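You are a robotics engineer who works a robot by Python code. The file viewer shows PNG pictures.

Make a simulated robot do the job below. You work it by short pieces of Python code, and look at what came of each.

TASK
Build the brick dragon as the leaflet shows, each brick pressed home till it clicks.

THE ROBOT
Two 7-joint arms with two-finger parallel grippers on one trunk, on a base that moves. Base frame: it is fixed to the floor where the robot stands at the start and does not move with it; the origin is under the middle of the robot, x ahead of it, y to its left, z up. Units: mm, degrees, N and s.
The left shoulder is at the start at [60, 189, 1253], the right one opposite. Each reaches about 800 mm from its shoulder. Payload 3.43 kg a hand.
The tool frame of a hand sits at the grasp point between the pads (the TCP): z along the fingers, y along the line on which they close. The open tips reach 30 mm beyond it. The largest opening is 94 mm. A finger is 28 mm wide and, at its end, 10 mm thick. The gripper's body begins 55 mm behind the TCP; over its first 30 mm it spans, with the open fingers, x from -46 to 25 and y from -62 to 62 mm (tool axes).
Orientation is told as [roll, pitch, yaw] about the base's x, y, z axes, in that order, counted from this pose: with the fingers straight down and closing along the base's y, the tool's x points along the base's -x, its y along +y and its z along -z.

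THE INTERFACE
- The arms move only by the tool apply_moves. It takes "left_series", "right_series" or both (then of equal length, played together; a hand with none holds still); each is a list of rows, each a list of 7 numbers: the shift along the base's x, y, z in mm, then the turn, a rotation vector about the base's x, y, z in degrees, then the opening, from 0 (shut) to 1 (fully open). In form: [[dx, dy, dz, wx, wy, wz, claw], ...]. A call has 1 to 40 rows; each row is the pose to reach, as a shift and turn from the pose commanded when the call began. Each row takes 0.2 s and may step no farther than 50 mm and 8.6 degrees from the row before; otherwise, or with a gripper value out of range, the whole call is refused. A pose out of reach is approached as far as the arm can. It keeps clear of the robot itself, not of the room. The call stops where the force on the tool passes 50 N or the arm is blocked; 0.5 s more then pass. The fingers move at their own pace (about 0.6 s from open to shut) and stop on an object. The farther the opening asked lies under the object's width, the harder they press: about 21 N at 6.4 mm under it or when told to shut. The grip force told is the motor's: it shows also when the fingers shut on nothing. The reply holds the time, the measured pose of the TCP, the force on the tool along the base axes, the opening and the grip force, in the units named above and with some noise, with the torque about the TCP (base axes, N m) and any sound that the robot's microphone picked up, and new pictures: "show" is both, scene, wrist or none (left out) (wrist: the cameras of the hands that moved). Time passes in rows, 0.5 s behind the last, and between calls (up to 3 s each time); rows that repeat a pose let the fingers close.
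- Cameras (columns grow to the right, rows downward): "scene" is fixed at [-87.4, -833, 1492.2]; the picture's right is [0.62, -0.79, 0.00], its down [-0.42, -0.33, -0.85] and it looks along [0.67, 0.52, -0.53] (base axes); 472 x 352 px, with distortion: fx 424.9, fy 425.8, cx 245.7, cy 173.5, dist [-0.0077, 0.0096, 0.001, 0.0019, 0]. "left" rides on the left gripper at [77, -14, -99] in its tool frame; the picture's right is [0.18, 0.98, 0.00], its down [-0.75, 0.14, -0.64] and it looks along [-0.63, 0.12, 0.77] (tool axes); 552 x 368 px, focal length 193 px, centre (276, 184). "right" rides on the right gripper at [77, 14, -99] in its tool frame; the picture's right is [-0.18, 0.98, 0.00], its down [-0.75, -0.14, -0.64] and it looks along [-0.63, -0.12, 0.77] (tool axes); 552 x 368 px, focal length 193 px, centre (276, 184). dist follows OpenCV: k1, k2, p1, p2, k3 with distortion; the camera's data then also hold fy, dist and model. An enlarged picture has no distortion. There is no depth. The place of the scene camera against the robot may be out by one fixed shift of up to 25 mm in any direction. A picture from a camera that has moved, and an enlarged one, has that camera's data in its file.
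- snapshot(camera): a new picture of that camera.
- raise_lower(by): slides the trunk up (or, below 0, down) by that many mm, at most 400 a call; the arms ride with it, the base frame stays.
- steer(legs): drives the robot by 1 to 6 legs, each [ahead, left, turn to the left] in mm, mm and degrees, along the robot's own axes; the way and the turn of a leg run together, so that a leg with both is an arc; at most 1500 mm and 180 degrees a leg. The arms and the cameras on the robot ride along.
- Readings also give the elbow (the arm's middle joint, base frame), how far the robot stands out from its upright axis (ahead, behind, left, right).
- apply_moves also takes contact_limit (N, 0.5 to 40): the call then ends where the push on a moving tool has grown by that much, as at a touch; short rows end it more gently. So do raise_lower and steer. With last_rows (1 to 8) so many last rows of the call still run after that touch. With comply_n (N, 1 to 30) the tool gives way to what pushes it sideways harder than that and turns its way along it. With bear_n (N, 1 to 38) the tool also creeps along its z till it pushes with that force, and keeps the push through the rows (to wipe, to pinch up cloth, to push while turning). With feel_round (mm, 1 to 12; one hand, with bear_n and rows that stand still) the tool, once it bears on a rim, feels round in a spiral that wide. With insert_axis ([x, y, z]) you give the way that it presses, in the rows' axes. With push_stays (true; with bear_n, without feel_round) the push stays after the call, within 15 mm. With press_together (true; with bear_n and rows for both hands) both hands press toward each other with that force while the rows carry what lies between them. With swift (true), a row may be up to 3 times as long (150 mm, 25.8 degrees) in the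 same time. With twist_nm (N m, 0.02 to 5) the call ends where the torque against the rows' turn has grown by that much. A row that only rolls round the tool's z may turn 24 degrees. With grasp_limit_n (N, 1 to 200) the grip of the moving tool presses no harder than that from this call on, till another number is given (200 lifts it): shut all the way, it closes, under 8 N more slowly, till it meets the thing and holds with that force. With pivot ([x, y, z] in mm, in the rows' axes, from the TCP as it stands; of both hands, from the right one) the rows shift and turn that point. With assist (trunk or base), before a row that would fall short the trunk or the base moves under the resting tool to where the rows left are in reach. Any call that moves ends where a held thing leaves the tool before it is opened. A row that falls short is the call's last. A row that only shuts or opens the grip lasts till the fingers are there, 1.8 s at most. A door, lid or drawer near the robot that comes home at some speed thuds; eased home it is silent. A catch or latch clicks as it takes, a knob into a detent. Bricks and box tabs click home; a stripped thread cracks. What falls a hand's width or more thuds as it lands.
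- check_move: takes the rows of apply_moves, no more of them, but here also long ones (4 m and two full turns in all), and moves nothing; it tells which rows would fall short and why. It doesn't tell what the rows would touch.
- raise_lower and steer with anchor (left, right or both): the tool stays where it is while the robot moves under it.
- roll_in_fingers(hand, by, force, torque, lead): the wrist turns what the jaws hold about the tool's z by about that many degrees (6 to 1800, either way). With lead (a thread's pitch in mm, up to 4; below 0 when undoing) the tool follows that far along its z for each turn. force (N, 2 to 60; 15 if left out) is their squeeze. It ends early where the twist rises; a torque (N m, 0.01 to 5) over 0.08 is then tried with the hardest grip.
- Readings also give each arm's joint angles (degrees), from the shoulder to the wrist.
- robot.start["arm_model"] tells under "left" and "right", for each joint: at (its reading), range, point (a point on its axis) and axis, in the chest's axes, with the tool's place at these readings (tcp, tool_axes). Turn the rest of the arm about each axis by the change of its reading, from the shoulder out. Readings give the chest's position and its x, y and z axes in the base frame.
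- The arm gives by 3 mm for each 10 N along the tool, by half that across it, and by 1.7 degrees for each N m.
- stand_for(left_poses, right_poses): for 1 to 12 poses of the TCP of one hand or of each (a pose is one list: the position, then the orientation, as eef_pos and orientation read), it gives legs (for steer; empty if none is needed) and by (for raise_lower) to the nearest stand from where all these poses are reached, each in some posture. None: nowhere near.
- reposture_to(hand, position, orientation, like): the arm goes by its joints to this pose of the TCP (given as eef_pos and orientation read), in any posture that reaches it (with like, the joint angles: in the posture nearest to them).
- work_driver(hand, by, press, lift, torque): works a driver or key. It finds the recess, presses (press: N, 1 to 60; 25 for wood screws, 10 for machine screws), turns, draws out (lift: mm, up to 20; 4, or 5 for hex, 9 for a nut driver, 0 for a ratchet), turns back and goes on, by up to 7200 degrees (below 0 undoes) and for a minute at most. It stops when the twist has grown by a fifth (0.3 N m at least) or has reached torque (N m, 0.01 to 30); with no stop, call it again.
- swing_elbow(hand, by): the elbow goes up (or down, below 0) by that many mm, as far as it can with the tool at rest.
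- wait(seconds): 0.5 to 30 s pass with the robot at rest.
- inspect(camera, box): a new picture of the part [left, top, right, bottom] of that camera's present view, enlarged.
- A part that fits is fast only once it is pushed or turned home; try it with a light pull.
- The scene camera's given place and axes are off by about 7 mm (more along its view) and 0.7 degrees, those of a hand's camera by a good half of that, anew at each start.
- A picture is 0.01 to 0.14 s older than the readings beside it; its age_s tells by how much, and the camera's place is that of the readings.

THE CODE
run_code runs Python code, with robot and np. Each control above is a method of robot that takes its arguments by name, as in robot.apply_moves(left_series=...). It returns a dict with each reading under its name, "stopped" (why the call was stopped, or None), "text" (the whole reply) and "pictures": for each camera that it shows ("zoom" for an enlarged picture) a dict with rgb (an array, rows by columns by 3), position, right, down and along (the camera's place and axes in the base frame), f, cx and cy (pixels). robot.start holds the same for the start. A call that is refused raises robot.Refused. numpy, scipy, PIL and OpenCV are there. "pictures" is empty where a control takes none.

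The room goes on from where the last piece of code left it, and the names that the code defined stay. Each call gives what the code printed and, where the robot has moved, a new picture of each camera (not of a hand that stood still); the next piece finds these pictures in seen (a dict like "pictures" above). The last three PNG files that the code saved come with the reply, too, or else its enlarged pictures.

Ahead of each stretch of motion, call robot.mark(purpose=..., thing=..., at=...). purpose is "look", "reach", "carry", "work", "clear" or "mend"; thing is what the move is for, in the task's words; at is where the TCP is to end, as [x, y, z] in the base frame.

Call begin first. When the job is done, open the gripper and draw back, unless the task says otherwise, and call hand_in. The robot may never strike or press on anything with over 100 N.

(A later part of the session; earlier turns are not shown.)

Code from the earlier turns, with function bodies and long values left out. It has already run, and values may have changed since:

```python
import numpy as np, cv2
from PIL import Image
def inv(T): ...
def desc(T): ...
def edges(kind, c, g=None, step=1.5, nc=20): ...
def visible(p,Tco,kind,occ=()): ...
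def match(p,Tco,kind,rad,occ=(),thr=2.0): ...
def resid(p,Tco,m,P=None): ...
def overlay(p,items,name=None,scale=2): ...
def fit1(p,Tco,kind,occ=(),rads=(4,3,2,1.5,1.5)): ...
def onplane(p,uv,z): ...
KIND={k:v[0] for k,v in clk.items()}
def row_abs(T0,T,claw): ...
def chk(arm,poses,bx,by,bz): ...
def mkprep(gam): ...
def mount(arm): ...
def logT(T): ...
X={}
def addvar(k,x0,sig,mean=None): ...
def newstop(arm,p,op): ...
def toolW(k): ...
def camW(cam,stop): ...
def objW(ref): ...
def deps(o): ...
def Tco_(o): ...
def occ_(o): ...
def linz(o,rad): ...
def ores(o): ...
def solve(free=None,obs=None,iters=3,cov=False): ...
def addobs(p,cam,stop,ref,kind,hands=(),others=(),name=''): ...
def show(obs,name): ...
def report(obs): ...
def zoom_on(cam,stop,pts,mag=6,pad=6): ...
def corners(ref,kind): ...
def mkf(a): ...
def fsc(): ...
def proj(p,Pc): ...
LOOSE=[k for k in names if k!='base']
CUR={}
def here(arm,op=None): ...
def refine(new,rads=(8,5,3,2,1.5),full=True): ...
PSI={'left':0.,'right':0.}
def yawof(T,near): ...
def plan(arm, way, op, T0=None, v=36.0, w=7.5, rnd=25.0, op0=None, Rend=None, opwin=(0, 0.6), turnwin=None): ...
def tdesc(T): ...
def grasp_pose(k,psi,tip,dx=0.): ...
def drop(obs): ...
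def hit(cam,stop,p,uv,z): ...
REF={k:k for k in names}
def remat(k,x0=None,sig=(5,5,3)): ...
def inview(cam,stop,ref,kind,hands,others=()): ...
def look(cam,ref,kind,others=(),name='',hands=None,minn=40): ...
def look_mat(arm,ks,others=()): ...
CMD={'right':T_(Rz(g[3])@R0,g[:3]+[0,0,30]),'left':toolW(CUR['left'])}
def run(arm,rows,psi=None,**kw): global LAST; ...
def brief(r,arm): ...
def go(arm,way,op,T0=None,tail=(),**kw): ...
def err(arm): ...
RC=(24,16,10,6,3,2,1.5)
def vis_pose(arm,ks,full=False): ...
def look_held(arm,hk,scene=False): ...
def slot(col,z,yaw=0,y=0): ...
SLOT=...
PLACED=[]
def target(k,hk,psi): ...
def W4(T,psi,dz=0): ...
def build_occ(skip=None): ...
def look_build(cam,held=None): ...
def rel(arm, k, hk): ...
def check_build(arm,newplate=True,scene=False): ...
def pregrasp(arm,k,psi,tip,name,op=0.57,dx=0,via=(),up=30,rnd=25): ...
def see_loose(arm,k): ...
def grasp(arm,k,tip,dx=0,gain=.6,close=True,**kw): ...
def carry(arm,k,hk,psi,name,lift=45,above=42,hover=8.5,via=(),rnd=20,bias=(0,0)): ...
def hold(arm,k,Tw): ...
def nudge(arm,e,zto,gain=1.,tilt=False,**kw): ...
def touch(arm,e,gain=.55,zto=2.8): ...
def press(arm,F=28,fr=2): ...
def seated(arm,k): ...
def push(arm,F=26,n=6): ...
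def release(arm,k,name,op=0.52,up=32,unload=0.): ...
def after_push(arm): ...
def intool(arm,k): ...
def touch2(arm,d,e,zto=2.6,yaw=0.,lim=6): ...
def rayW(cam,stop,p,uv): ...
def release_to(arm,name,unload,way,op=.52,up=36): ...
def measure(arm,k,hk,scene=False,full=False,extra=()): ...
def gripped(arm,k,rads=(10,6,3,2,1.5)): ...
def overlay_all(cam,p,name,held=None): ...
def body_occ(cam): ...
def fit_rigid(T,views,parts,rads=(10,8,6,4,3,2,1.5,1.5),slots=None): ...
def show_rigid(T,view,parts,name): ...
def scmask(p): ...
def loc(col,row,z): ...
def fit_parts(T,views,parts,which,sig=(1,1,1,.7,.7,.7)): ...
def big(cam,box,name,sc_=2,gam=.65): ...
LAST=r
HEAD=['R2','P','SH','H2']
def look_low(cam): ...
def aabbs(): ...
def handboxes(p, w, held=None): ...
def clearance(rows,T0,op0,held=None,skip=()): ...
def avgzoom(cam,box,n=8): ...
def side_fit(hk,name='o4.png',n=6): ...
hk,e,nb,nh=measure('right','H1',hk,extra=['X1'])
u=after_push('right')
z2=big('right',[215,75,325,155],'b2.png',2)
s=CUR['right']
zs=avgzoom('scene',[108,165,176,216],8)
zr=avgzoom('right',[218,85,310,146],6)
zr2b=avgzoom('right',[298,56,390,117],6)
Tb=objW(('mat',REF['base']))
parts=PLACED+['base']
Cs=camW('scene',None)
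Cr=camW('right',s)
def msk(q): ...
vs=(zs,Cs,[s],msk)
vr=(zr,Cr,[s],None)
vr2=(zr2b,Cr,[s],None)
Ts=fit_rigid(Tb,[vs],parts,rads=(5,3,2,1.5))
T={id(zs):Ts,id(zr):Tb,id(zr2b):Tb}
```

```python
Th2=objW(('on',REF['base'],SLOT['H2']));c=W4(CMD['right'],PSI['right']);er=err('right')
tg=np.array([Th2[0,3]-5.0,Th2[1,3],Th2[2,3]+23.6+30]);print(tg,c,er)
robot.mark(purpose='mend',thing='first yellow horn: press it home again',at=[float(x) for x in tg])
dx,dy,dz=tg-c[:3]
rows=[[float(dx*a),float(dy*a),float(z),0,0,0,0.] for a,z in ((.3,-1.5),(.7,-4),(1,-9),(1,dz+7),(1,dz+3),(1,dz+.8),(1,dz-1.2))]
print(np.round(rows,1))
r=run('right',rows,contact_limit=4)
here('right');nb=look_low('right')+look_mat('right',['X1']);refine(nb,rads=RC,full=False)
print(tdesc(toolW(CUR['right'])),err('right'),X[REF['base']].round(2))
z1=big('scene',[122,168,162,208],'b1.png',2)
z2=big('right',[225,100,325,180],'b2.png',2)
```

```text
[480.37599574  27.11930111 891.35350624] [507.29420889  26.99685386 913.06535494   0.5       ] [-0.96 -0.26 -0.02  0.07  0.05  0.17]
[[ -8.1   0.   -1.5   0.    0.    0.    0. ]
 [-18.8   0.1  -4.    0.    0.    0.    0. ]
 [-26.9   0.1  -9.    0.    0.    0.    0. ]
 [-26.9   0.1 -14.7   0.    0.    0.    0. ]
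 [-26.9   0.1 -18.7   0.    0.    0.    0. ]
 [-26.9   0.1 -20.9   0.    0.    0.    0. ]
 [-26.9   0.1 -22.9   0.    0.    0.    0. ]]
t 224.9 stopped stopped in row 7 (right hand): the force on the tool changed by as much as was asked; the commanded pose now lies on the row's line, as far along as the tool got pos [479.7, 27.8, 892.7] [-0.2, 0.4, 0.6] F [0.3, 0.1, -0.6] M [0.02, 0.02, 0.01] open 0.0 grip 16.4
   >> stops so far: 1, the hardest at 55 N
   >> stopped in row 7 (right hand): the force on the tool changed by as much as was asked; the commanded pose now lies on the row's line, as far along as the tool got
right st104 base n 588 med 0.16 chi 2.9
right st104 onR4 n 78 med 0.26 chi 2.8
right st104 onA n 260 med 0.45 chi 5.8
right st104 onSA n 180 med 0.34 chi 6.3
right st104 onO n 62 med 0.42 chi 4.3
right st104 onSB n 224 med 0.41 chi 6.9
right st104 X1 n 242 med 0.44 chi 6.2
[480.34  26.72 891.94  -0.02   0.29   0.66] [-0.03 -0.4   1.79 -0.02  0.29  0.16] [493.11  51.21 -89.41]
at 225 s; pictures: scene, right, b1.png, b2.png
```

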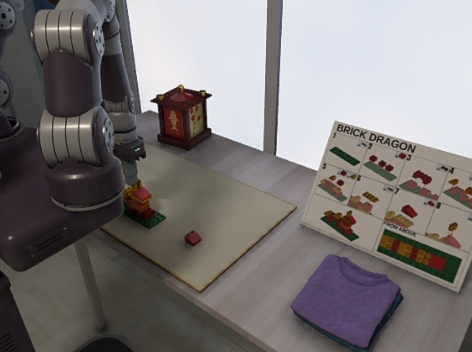

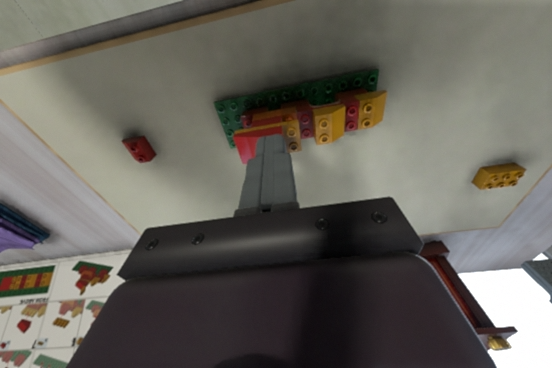

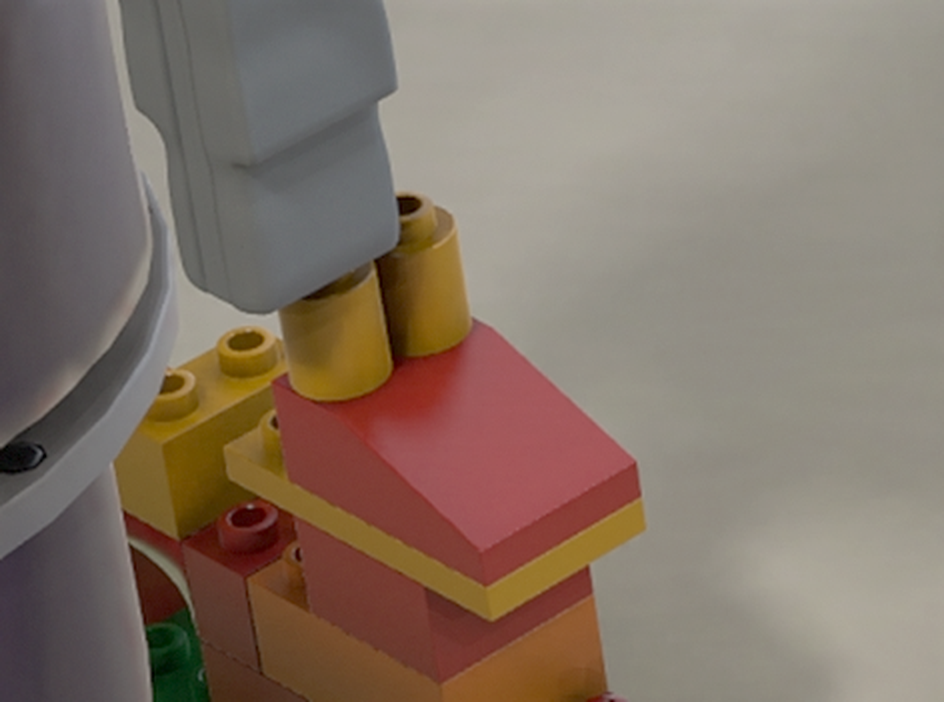

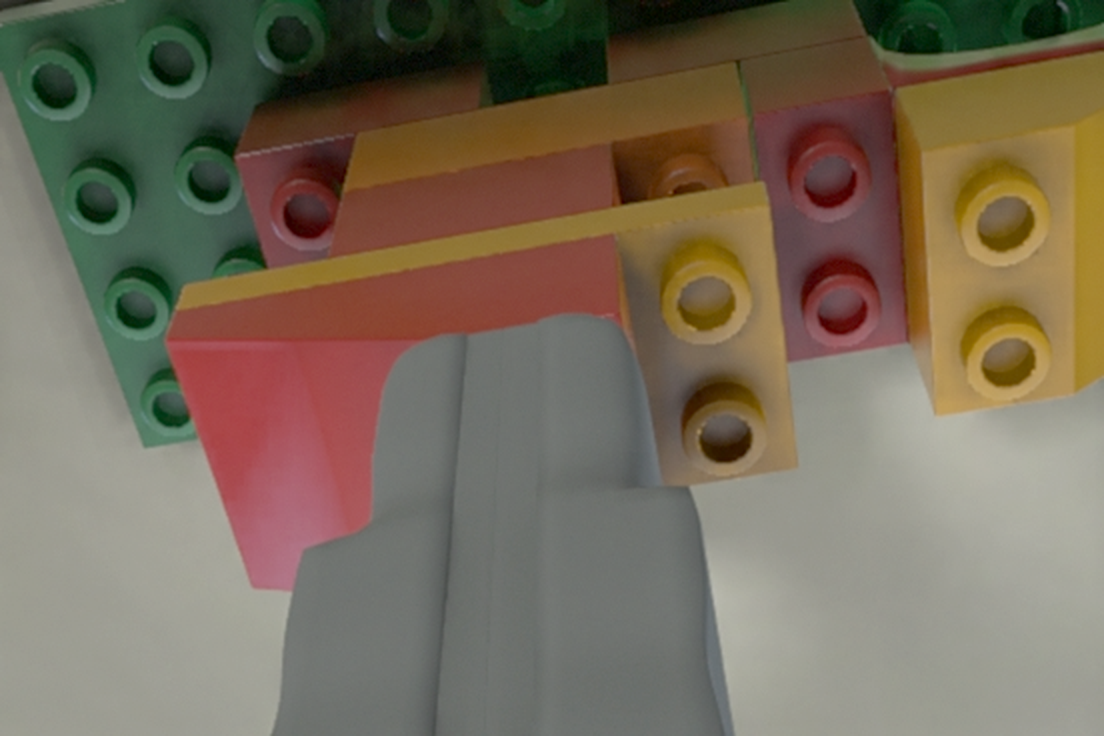

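```python
CMD['right']=toolW(CUR['right']).copy()
r=push('right',18,5)
here('right');nb=look_low('right')+look_mat('right',['X1']);refine(nb,rads=RC,full=False)
print(tdesc(toolW(CUR['right'])),err('right'),X[REF['base']].round(2))
z1=big('scene',[122,168,162,208],'b1.png',2)
```

```text
t 226.1 stopped None pos [479.5, 27.8, 892.2] [-0.2, -0.1, 0.7] F [-2.4, -2.1, 17.3] M [-0.05, -0.02, 0.0] open 0.0 grip 16.4
   >> left_mean force: [-0.06, -0.03, -0.14]
   >> right_mean force: [-1.69, -2.24, 16.69]
   >> stops so far: 1, the hardest at 55 N
right st105 base n 613 med 0.14 chi 2.4
right st105 onR4 n 77 med 0.22 chi 2.1
right st105 onA n 260 med 0.48 chi 6.5
right st105 onSA n 179 med 0.33 chi 5.6
right st105 onO n 62 med 0.47 chi 5.5
right st105 onSB n 224 med 0.40 chi 6.4
right st105 X1 n 247 med 0.46 chi 5.8
[480.11  26.6  891.48   0.01  -0.13   0.62] [-0.24 -0.12 -0.47  0.03 -0.42 -0.04] [493.1   51.21 -89.42]
at 226 s; pictures: scene, b1.png
```

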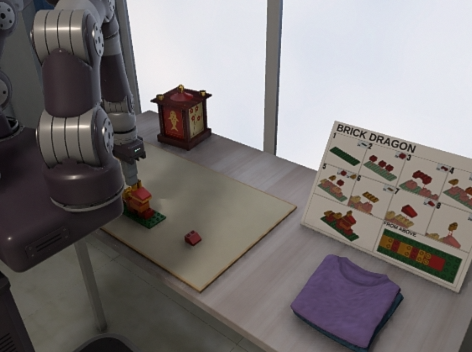

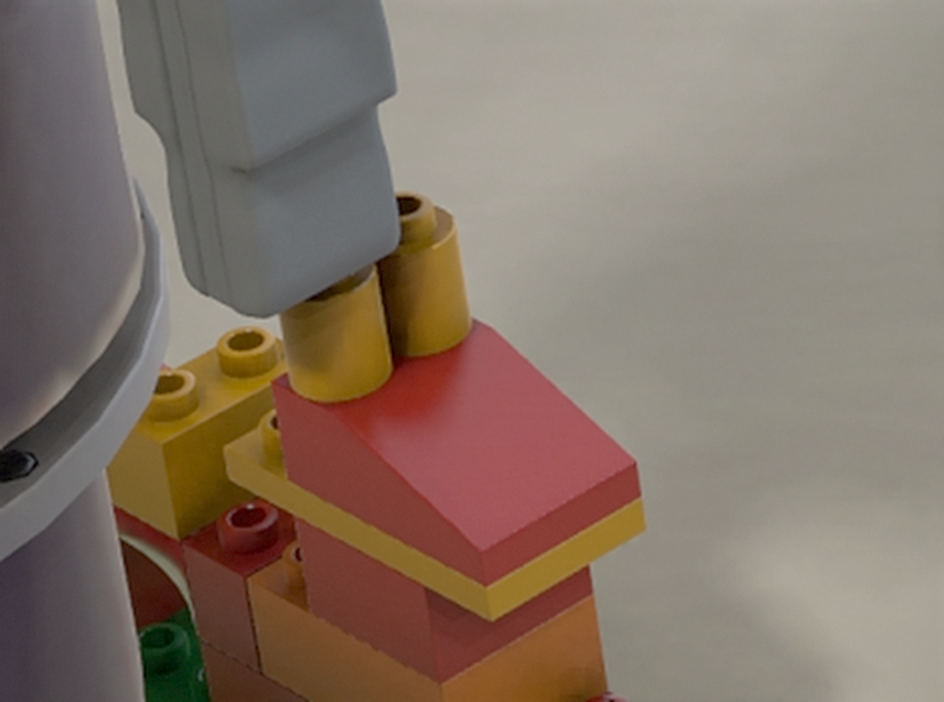

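```python
u=after_push('right');c=W4(CMD['right'],PSI['right']);print(u,c)
robot.mark(purpose='clear',thing='finished dragon',at=[float(c[0]),float(c[1]-25),float(c[2]+105)])
rows=[[0,0,float(u+2),0,0,0,0.],[0,0,float(u+16),0,0,0,0.],[0,-2,42,0,0,0,.35],[0,-10,70,0,0,0,.7],[0,-19,92,0,0,0,.9],[0,-24,102,0,0,0,.9],[0,-25,105,0,0,0,.9]]
ck=robot.check_move(right_series=rows)['text'];print(ck);assert 'every row' in ck
r=run('right',rows)
nb=check_build('right')
z1=big('scene',[115,172,175,228],'b1.png',2)
z2=zoom_on('right',CUR['right'],np.vstack([corners(('mat',REF['base']),'base'),corners(('on',REF['base'],SLOT['H1']),'round'),corners(('on',REF['base'],SLOT['SH']),KIND['SH'])]),pad=10)
Image.fromarray((255*(z2['rgb']/255.)**.65).astype(np.uint8)).resize((1104,736),Image.LANCZOS).save('b2.png')
ob=overlay_all('right',z2,'o3.png')
```

```text
5.2955000000000005 [480.34289283  26.71699406 885.6812412    0.65522498]
every row is in reach
t 227.9 stopped None pos [479.3, 4.6, 990.5] [0.0, -0.1, 0.7] F [0.3, 0.1, 0.2] M [0.03, -0.01, -0.03] open 84.8 grip 0.0
   >> stops so far: 1, the hardest at 55 N
right st106 X1 n 260 med 0.26 chi 3.4
right st106 base n 747 med 0.11 chi 3.4
right st106 onR4 n 59 med 0.27 chi 3.0
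right st106 onA n 247 med 0.30 chi 4.0
right st106 onSA n 184 med 0.24 chi 4.0
right st106 onSB n 224 med 0.26 chi 5.7
right st106 onP n 155 med 0.30 chi 3.0
right st106 onSH n 107 med 0.41 chi 4.5
right st106 onH2 n 122 med 0.27 chi 3.9
right st106 onH1 n 124 med 0.20 chi 1.6
plate [492.83  51.57 -89.42] err [-0.4   0.88  0.18  0.16 -0.51  0.03]
at 228 s; pictures: scene, right, b1.png, b2.png, o3.png
```

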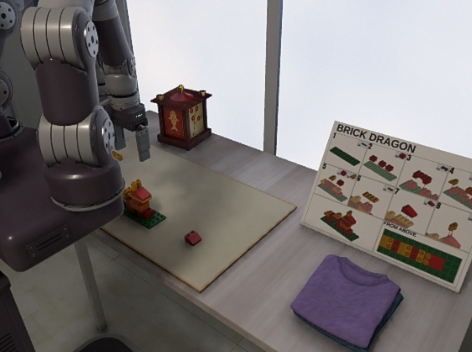

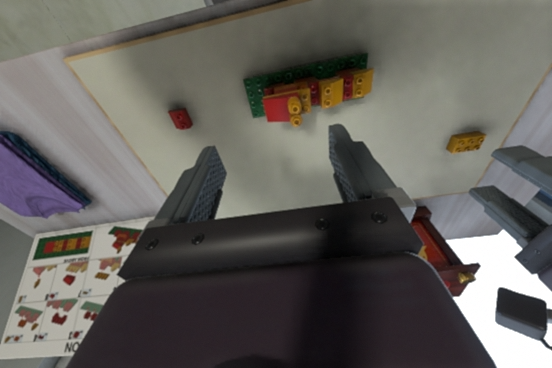

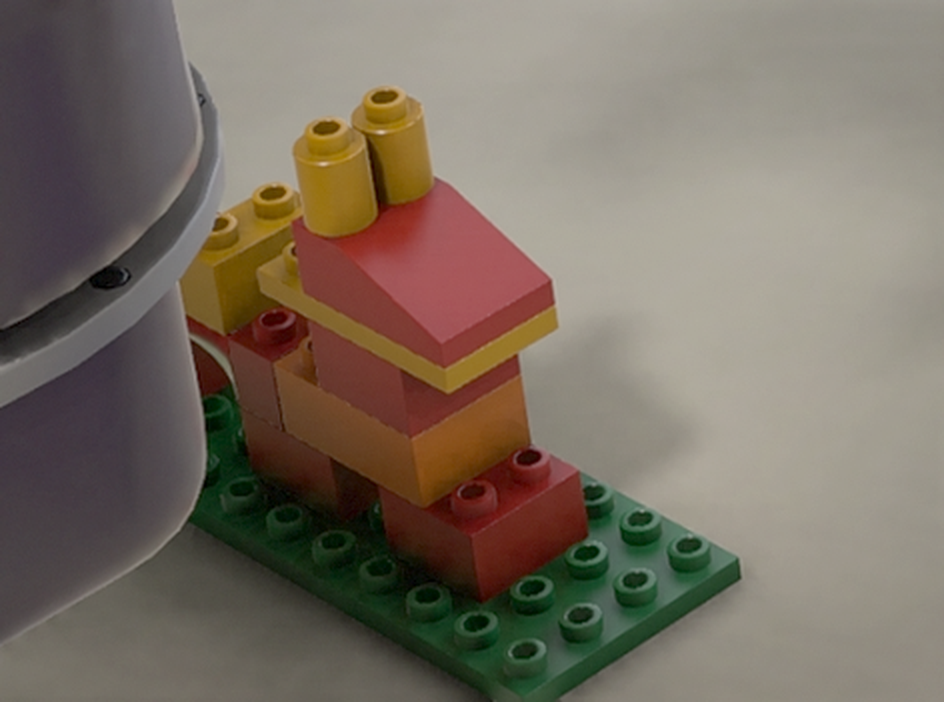

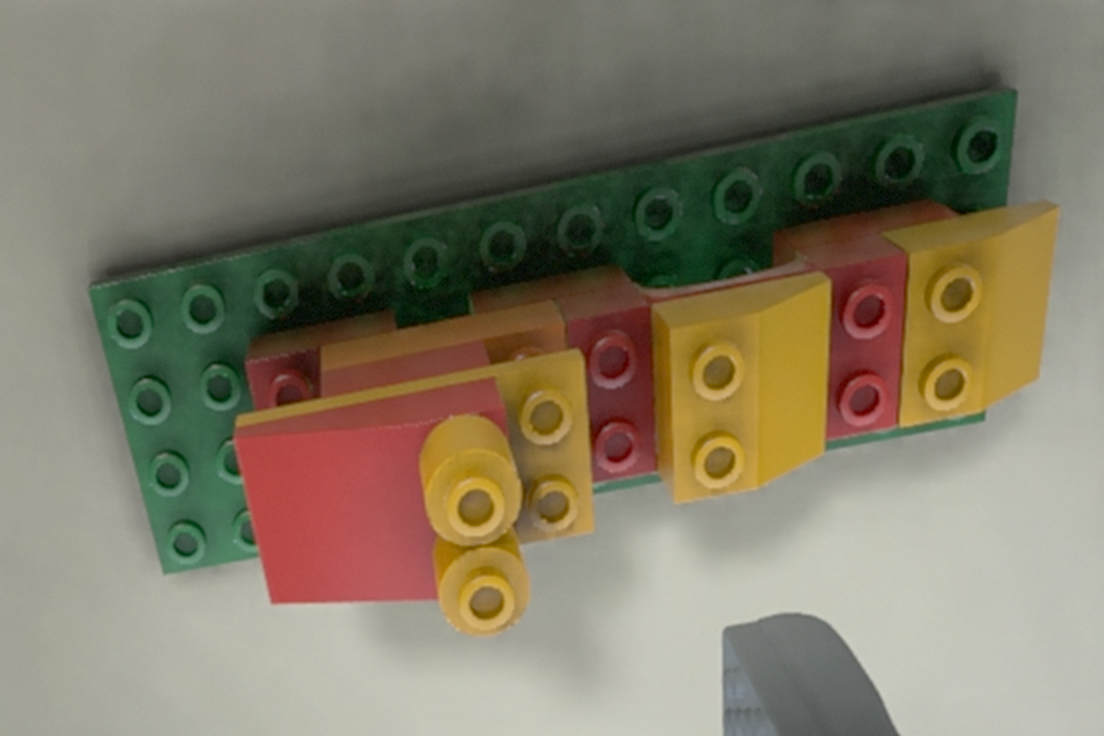

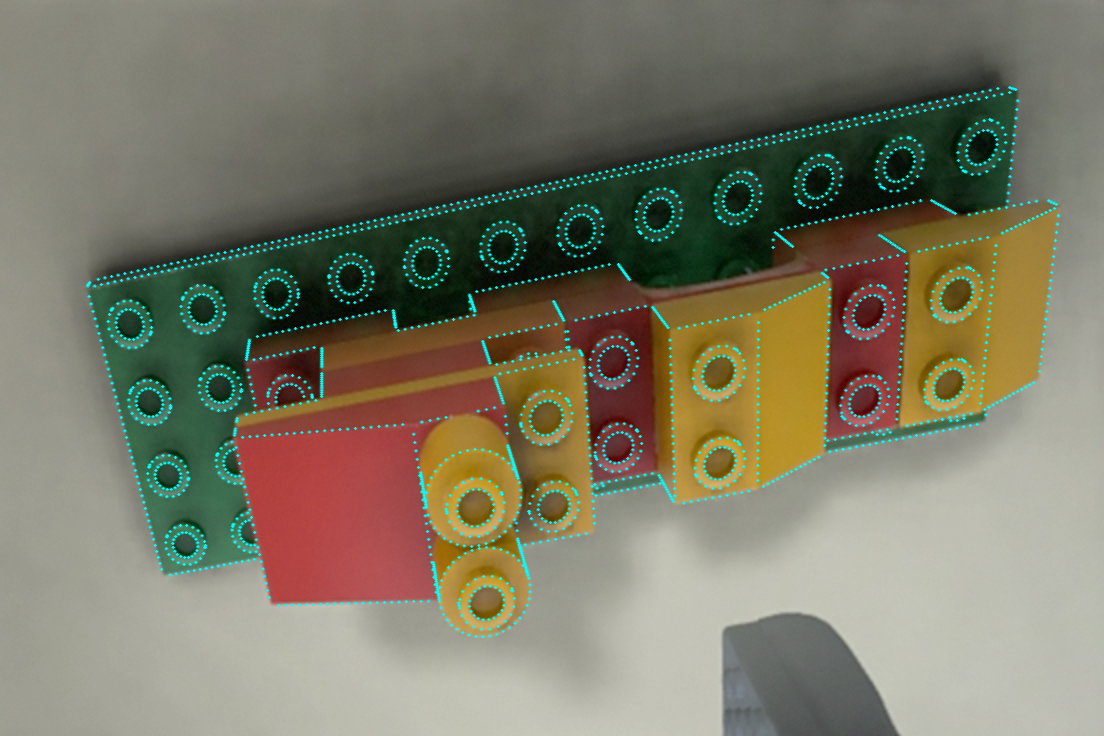

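```python
a=robot.start['pictures']['scene']['rgb'];b=robot.snapshot(camera='scene')['pictures']['scene']['rgb']
Image.fromarray(np.vstack([a[60:,60:],b[60:,60:]])).resize((824,1168),Image.LANCZOS).save('c1.png')
zl=avgzoom('scene',[312,198,392,256],5);zt=avgzoom('scene',[372,214,470,290],5)
im=np.hstack([zl['rgb'],zt['rgb']]);Image.fromarray((255*(im/255.)**.7).astype(np.uint8)).resize((im.shape[1]*3//2,im.shape[0]*3//2),Image.LANCZOS).save('c2.png')
here('left');zz=zoom_on('left',CUR['left'],np.vstack([corners(('mat',REF['base']),'base'),corners(('on',REF['base'],SLOT['H1']),'round')]),pad=10)
if zz: Image.fromarray((255*(zz['rgb']/255.)**.65).astype(np.uint8)).resize((1104,736),Image.LANCZOS).save('c3.png')
print(LAST['text'])
```

```text
clock: 227.9
left_eef_pos: [587.9, 259.4, 932.5]
left_orientation: [0.0, 0.1, 90.7]
left_ft_force: [-0.2, 0.5, -0.7]
left_ft_torque: [0.01, -0.01, 0.0]
left_opening: 48.7
left_grip_force: 0.1
left_joint angles: [11.5, 26.4, 26.0, 105.3, 0.3, 22.3, 79.0]
left_elbow: [453.8, 232.8, 1374.2]
right_eef_pos: [479.3, 4.6, 990.5]
right_orientation: [0.0, -0.1, 0.7]
right_ft_force: [0.3, 0.1, 0.2]
right_ft_torque: [0.03, -0.01, -0.03]
right_opening: 84.8
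right_grip_force: 0.0
right_joint angles: [-39.1, 7.1, 32.9, 112.4, -0.2, 27.4, 38.6]
right_elbow: [355.4, -93.4, 1421.6]
right joints allow a turn about the tool's z of: [130.0, -210.0]
trunk travel left (down, up): [-736.0, 254.0]
robot x, y, heading: [183.5, 1.1, 0.2]
stands out: [455.0, 232.0, 306.0, 280.0]
chest position: [184.7, 0.6, 1163.1]
chest axes: [[1.0, 0.0001, -0.0012], [-0.0001, 1.0, -0.0007], [0.0012, 0.0007, 1.0]]
stops so far: 1, the hardest at 55 N
at 228 s; pictures: c1.png, c2.png
```

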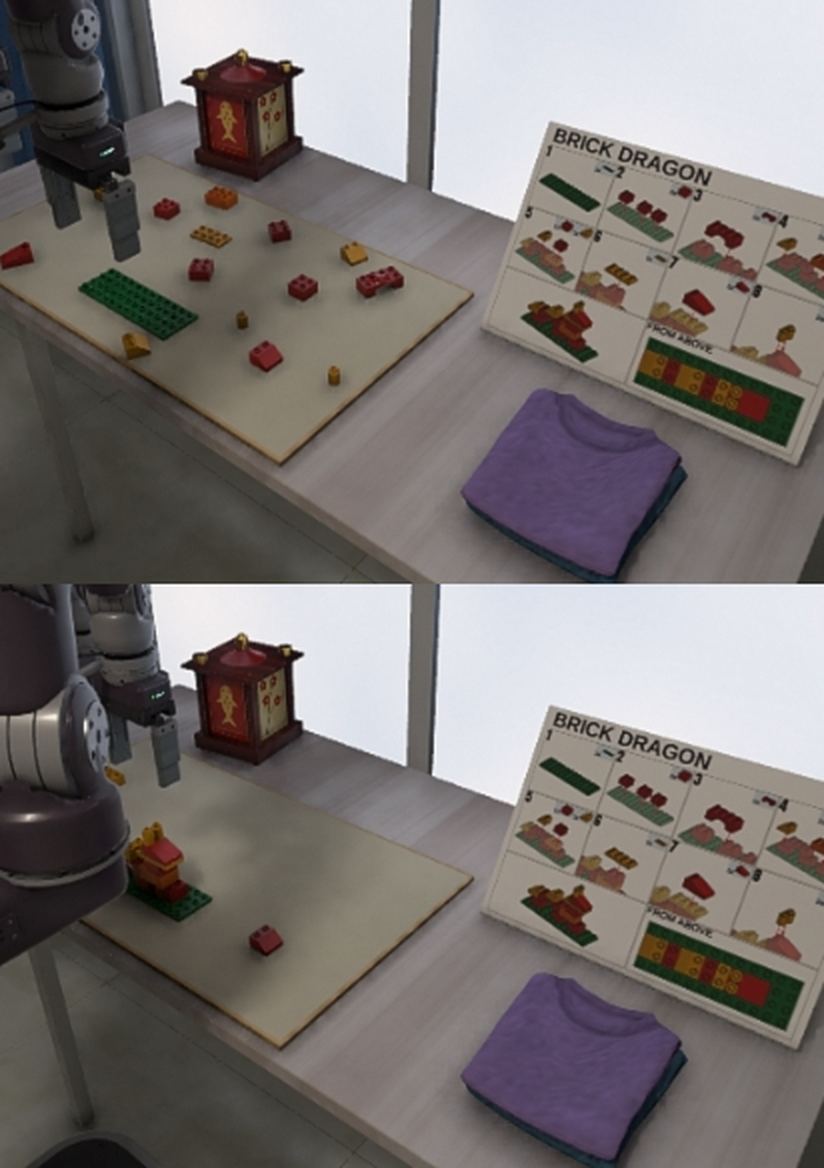

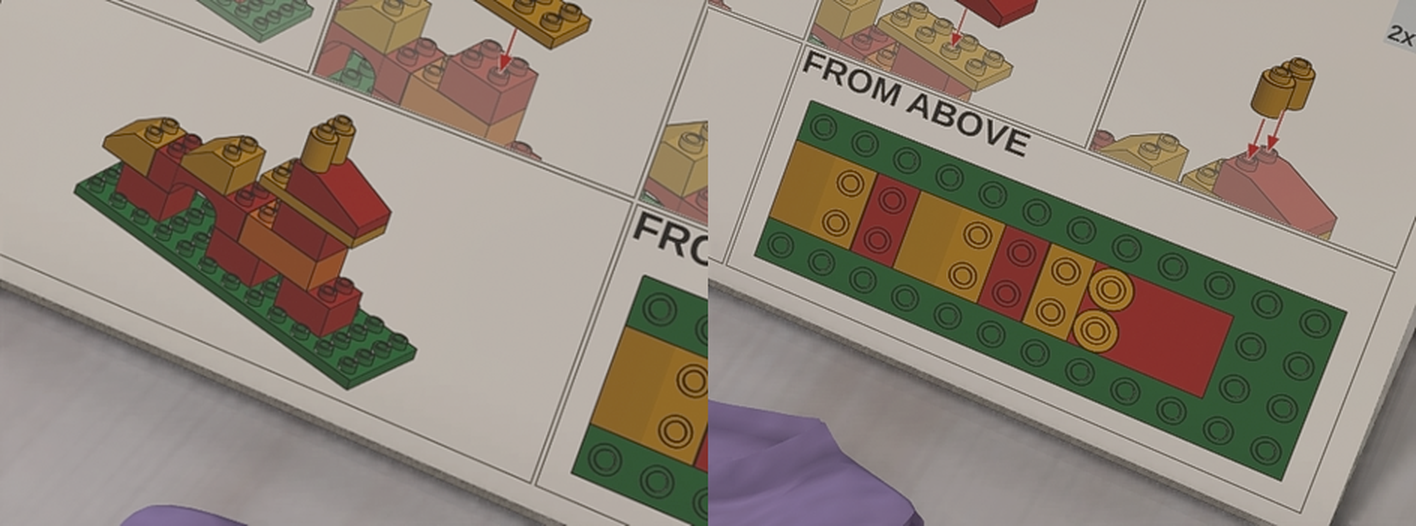

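Request:
hand_in()

```text
Handed in.
```

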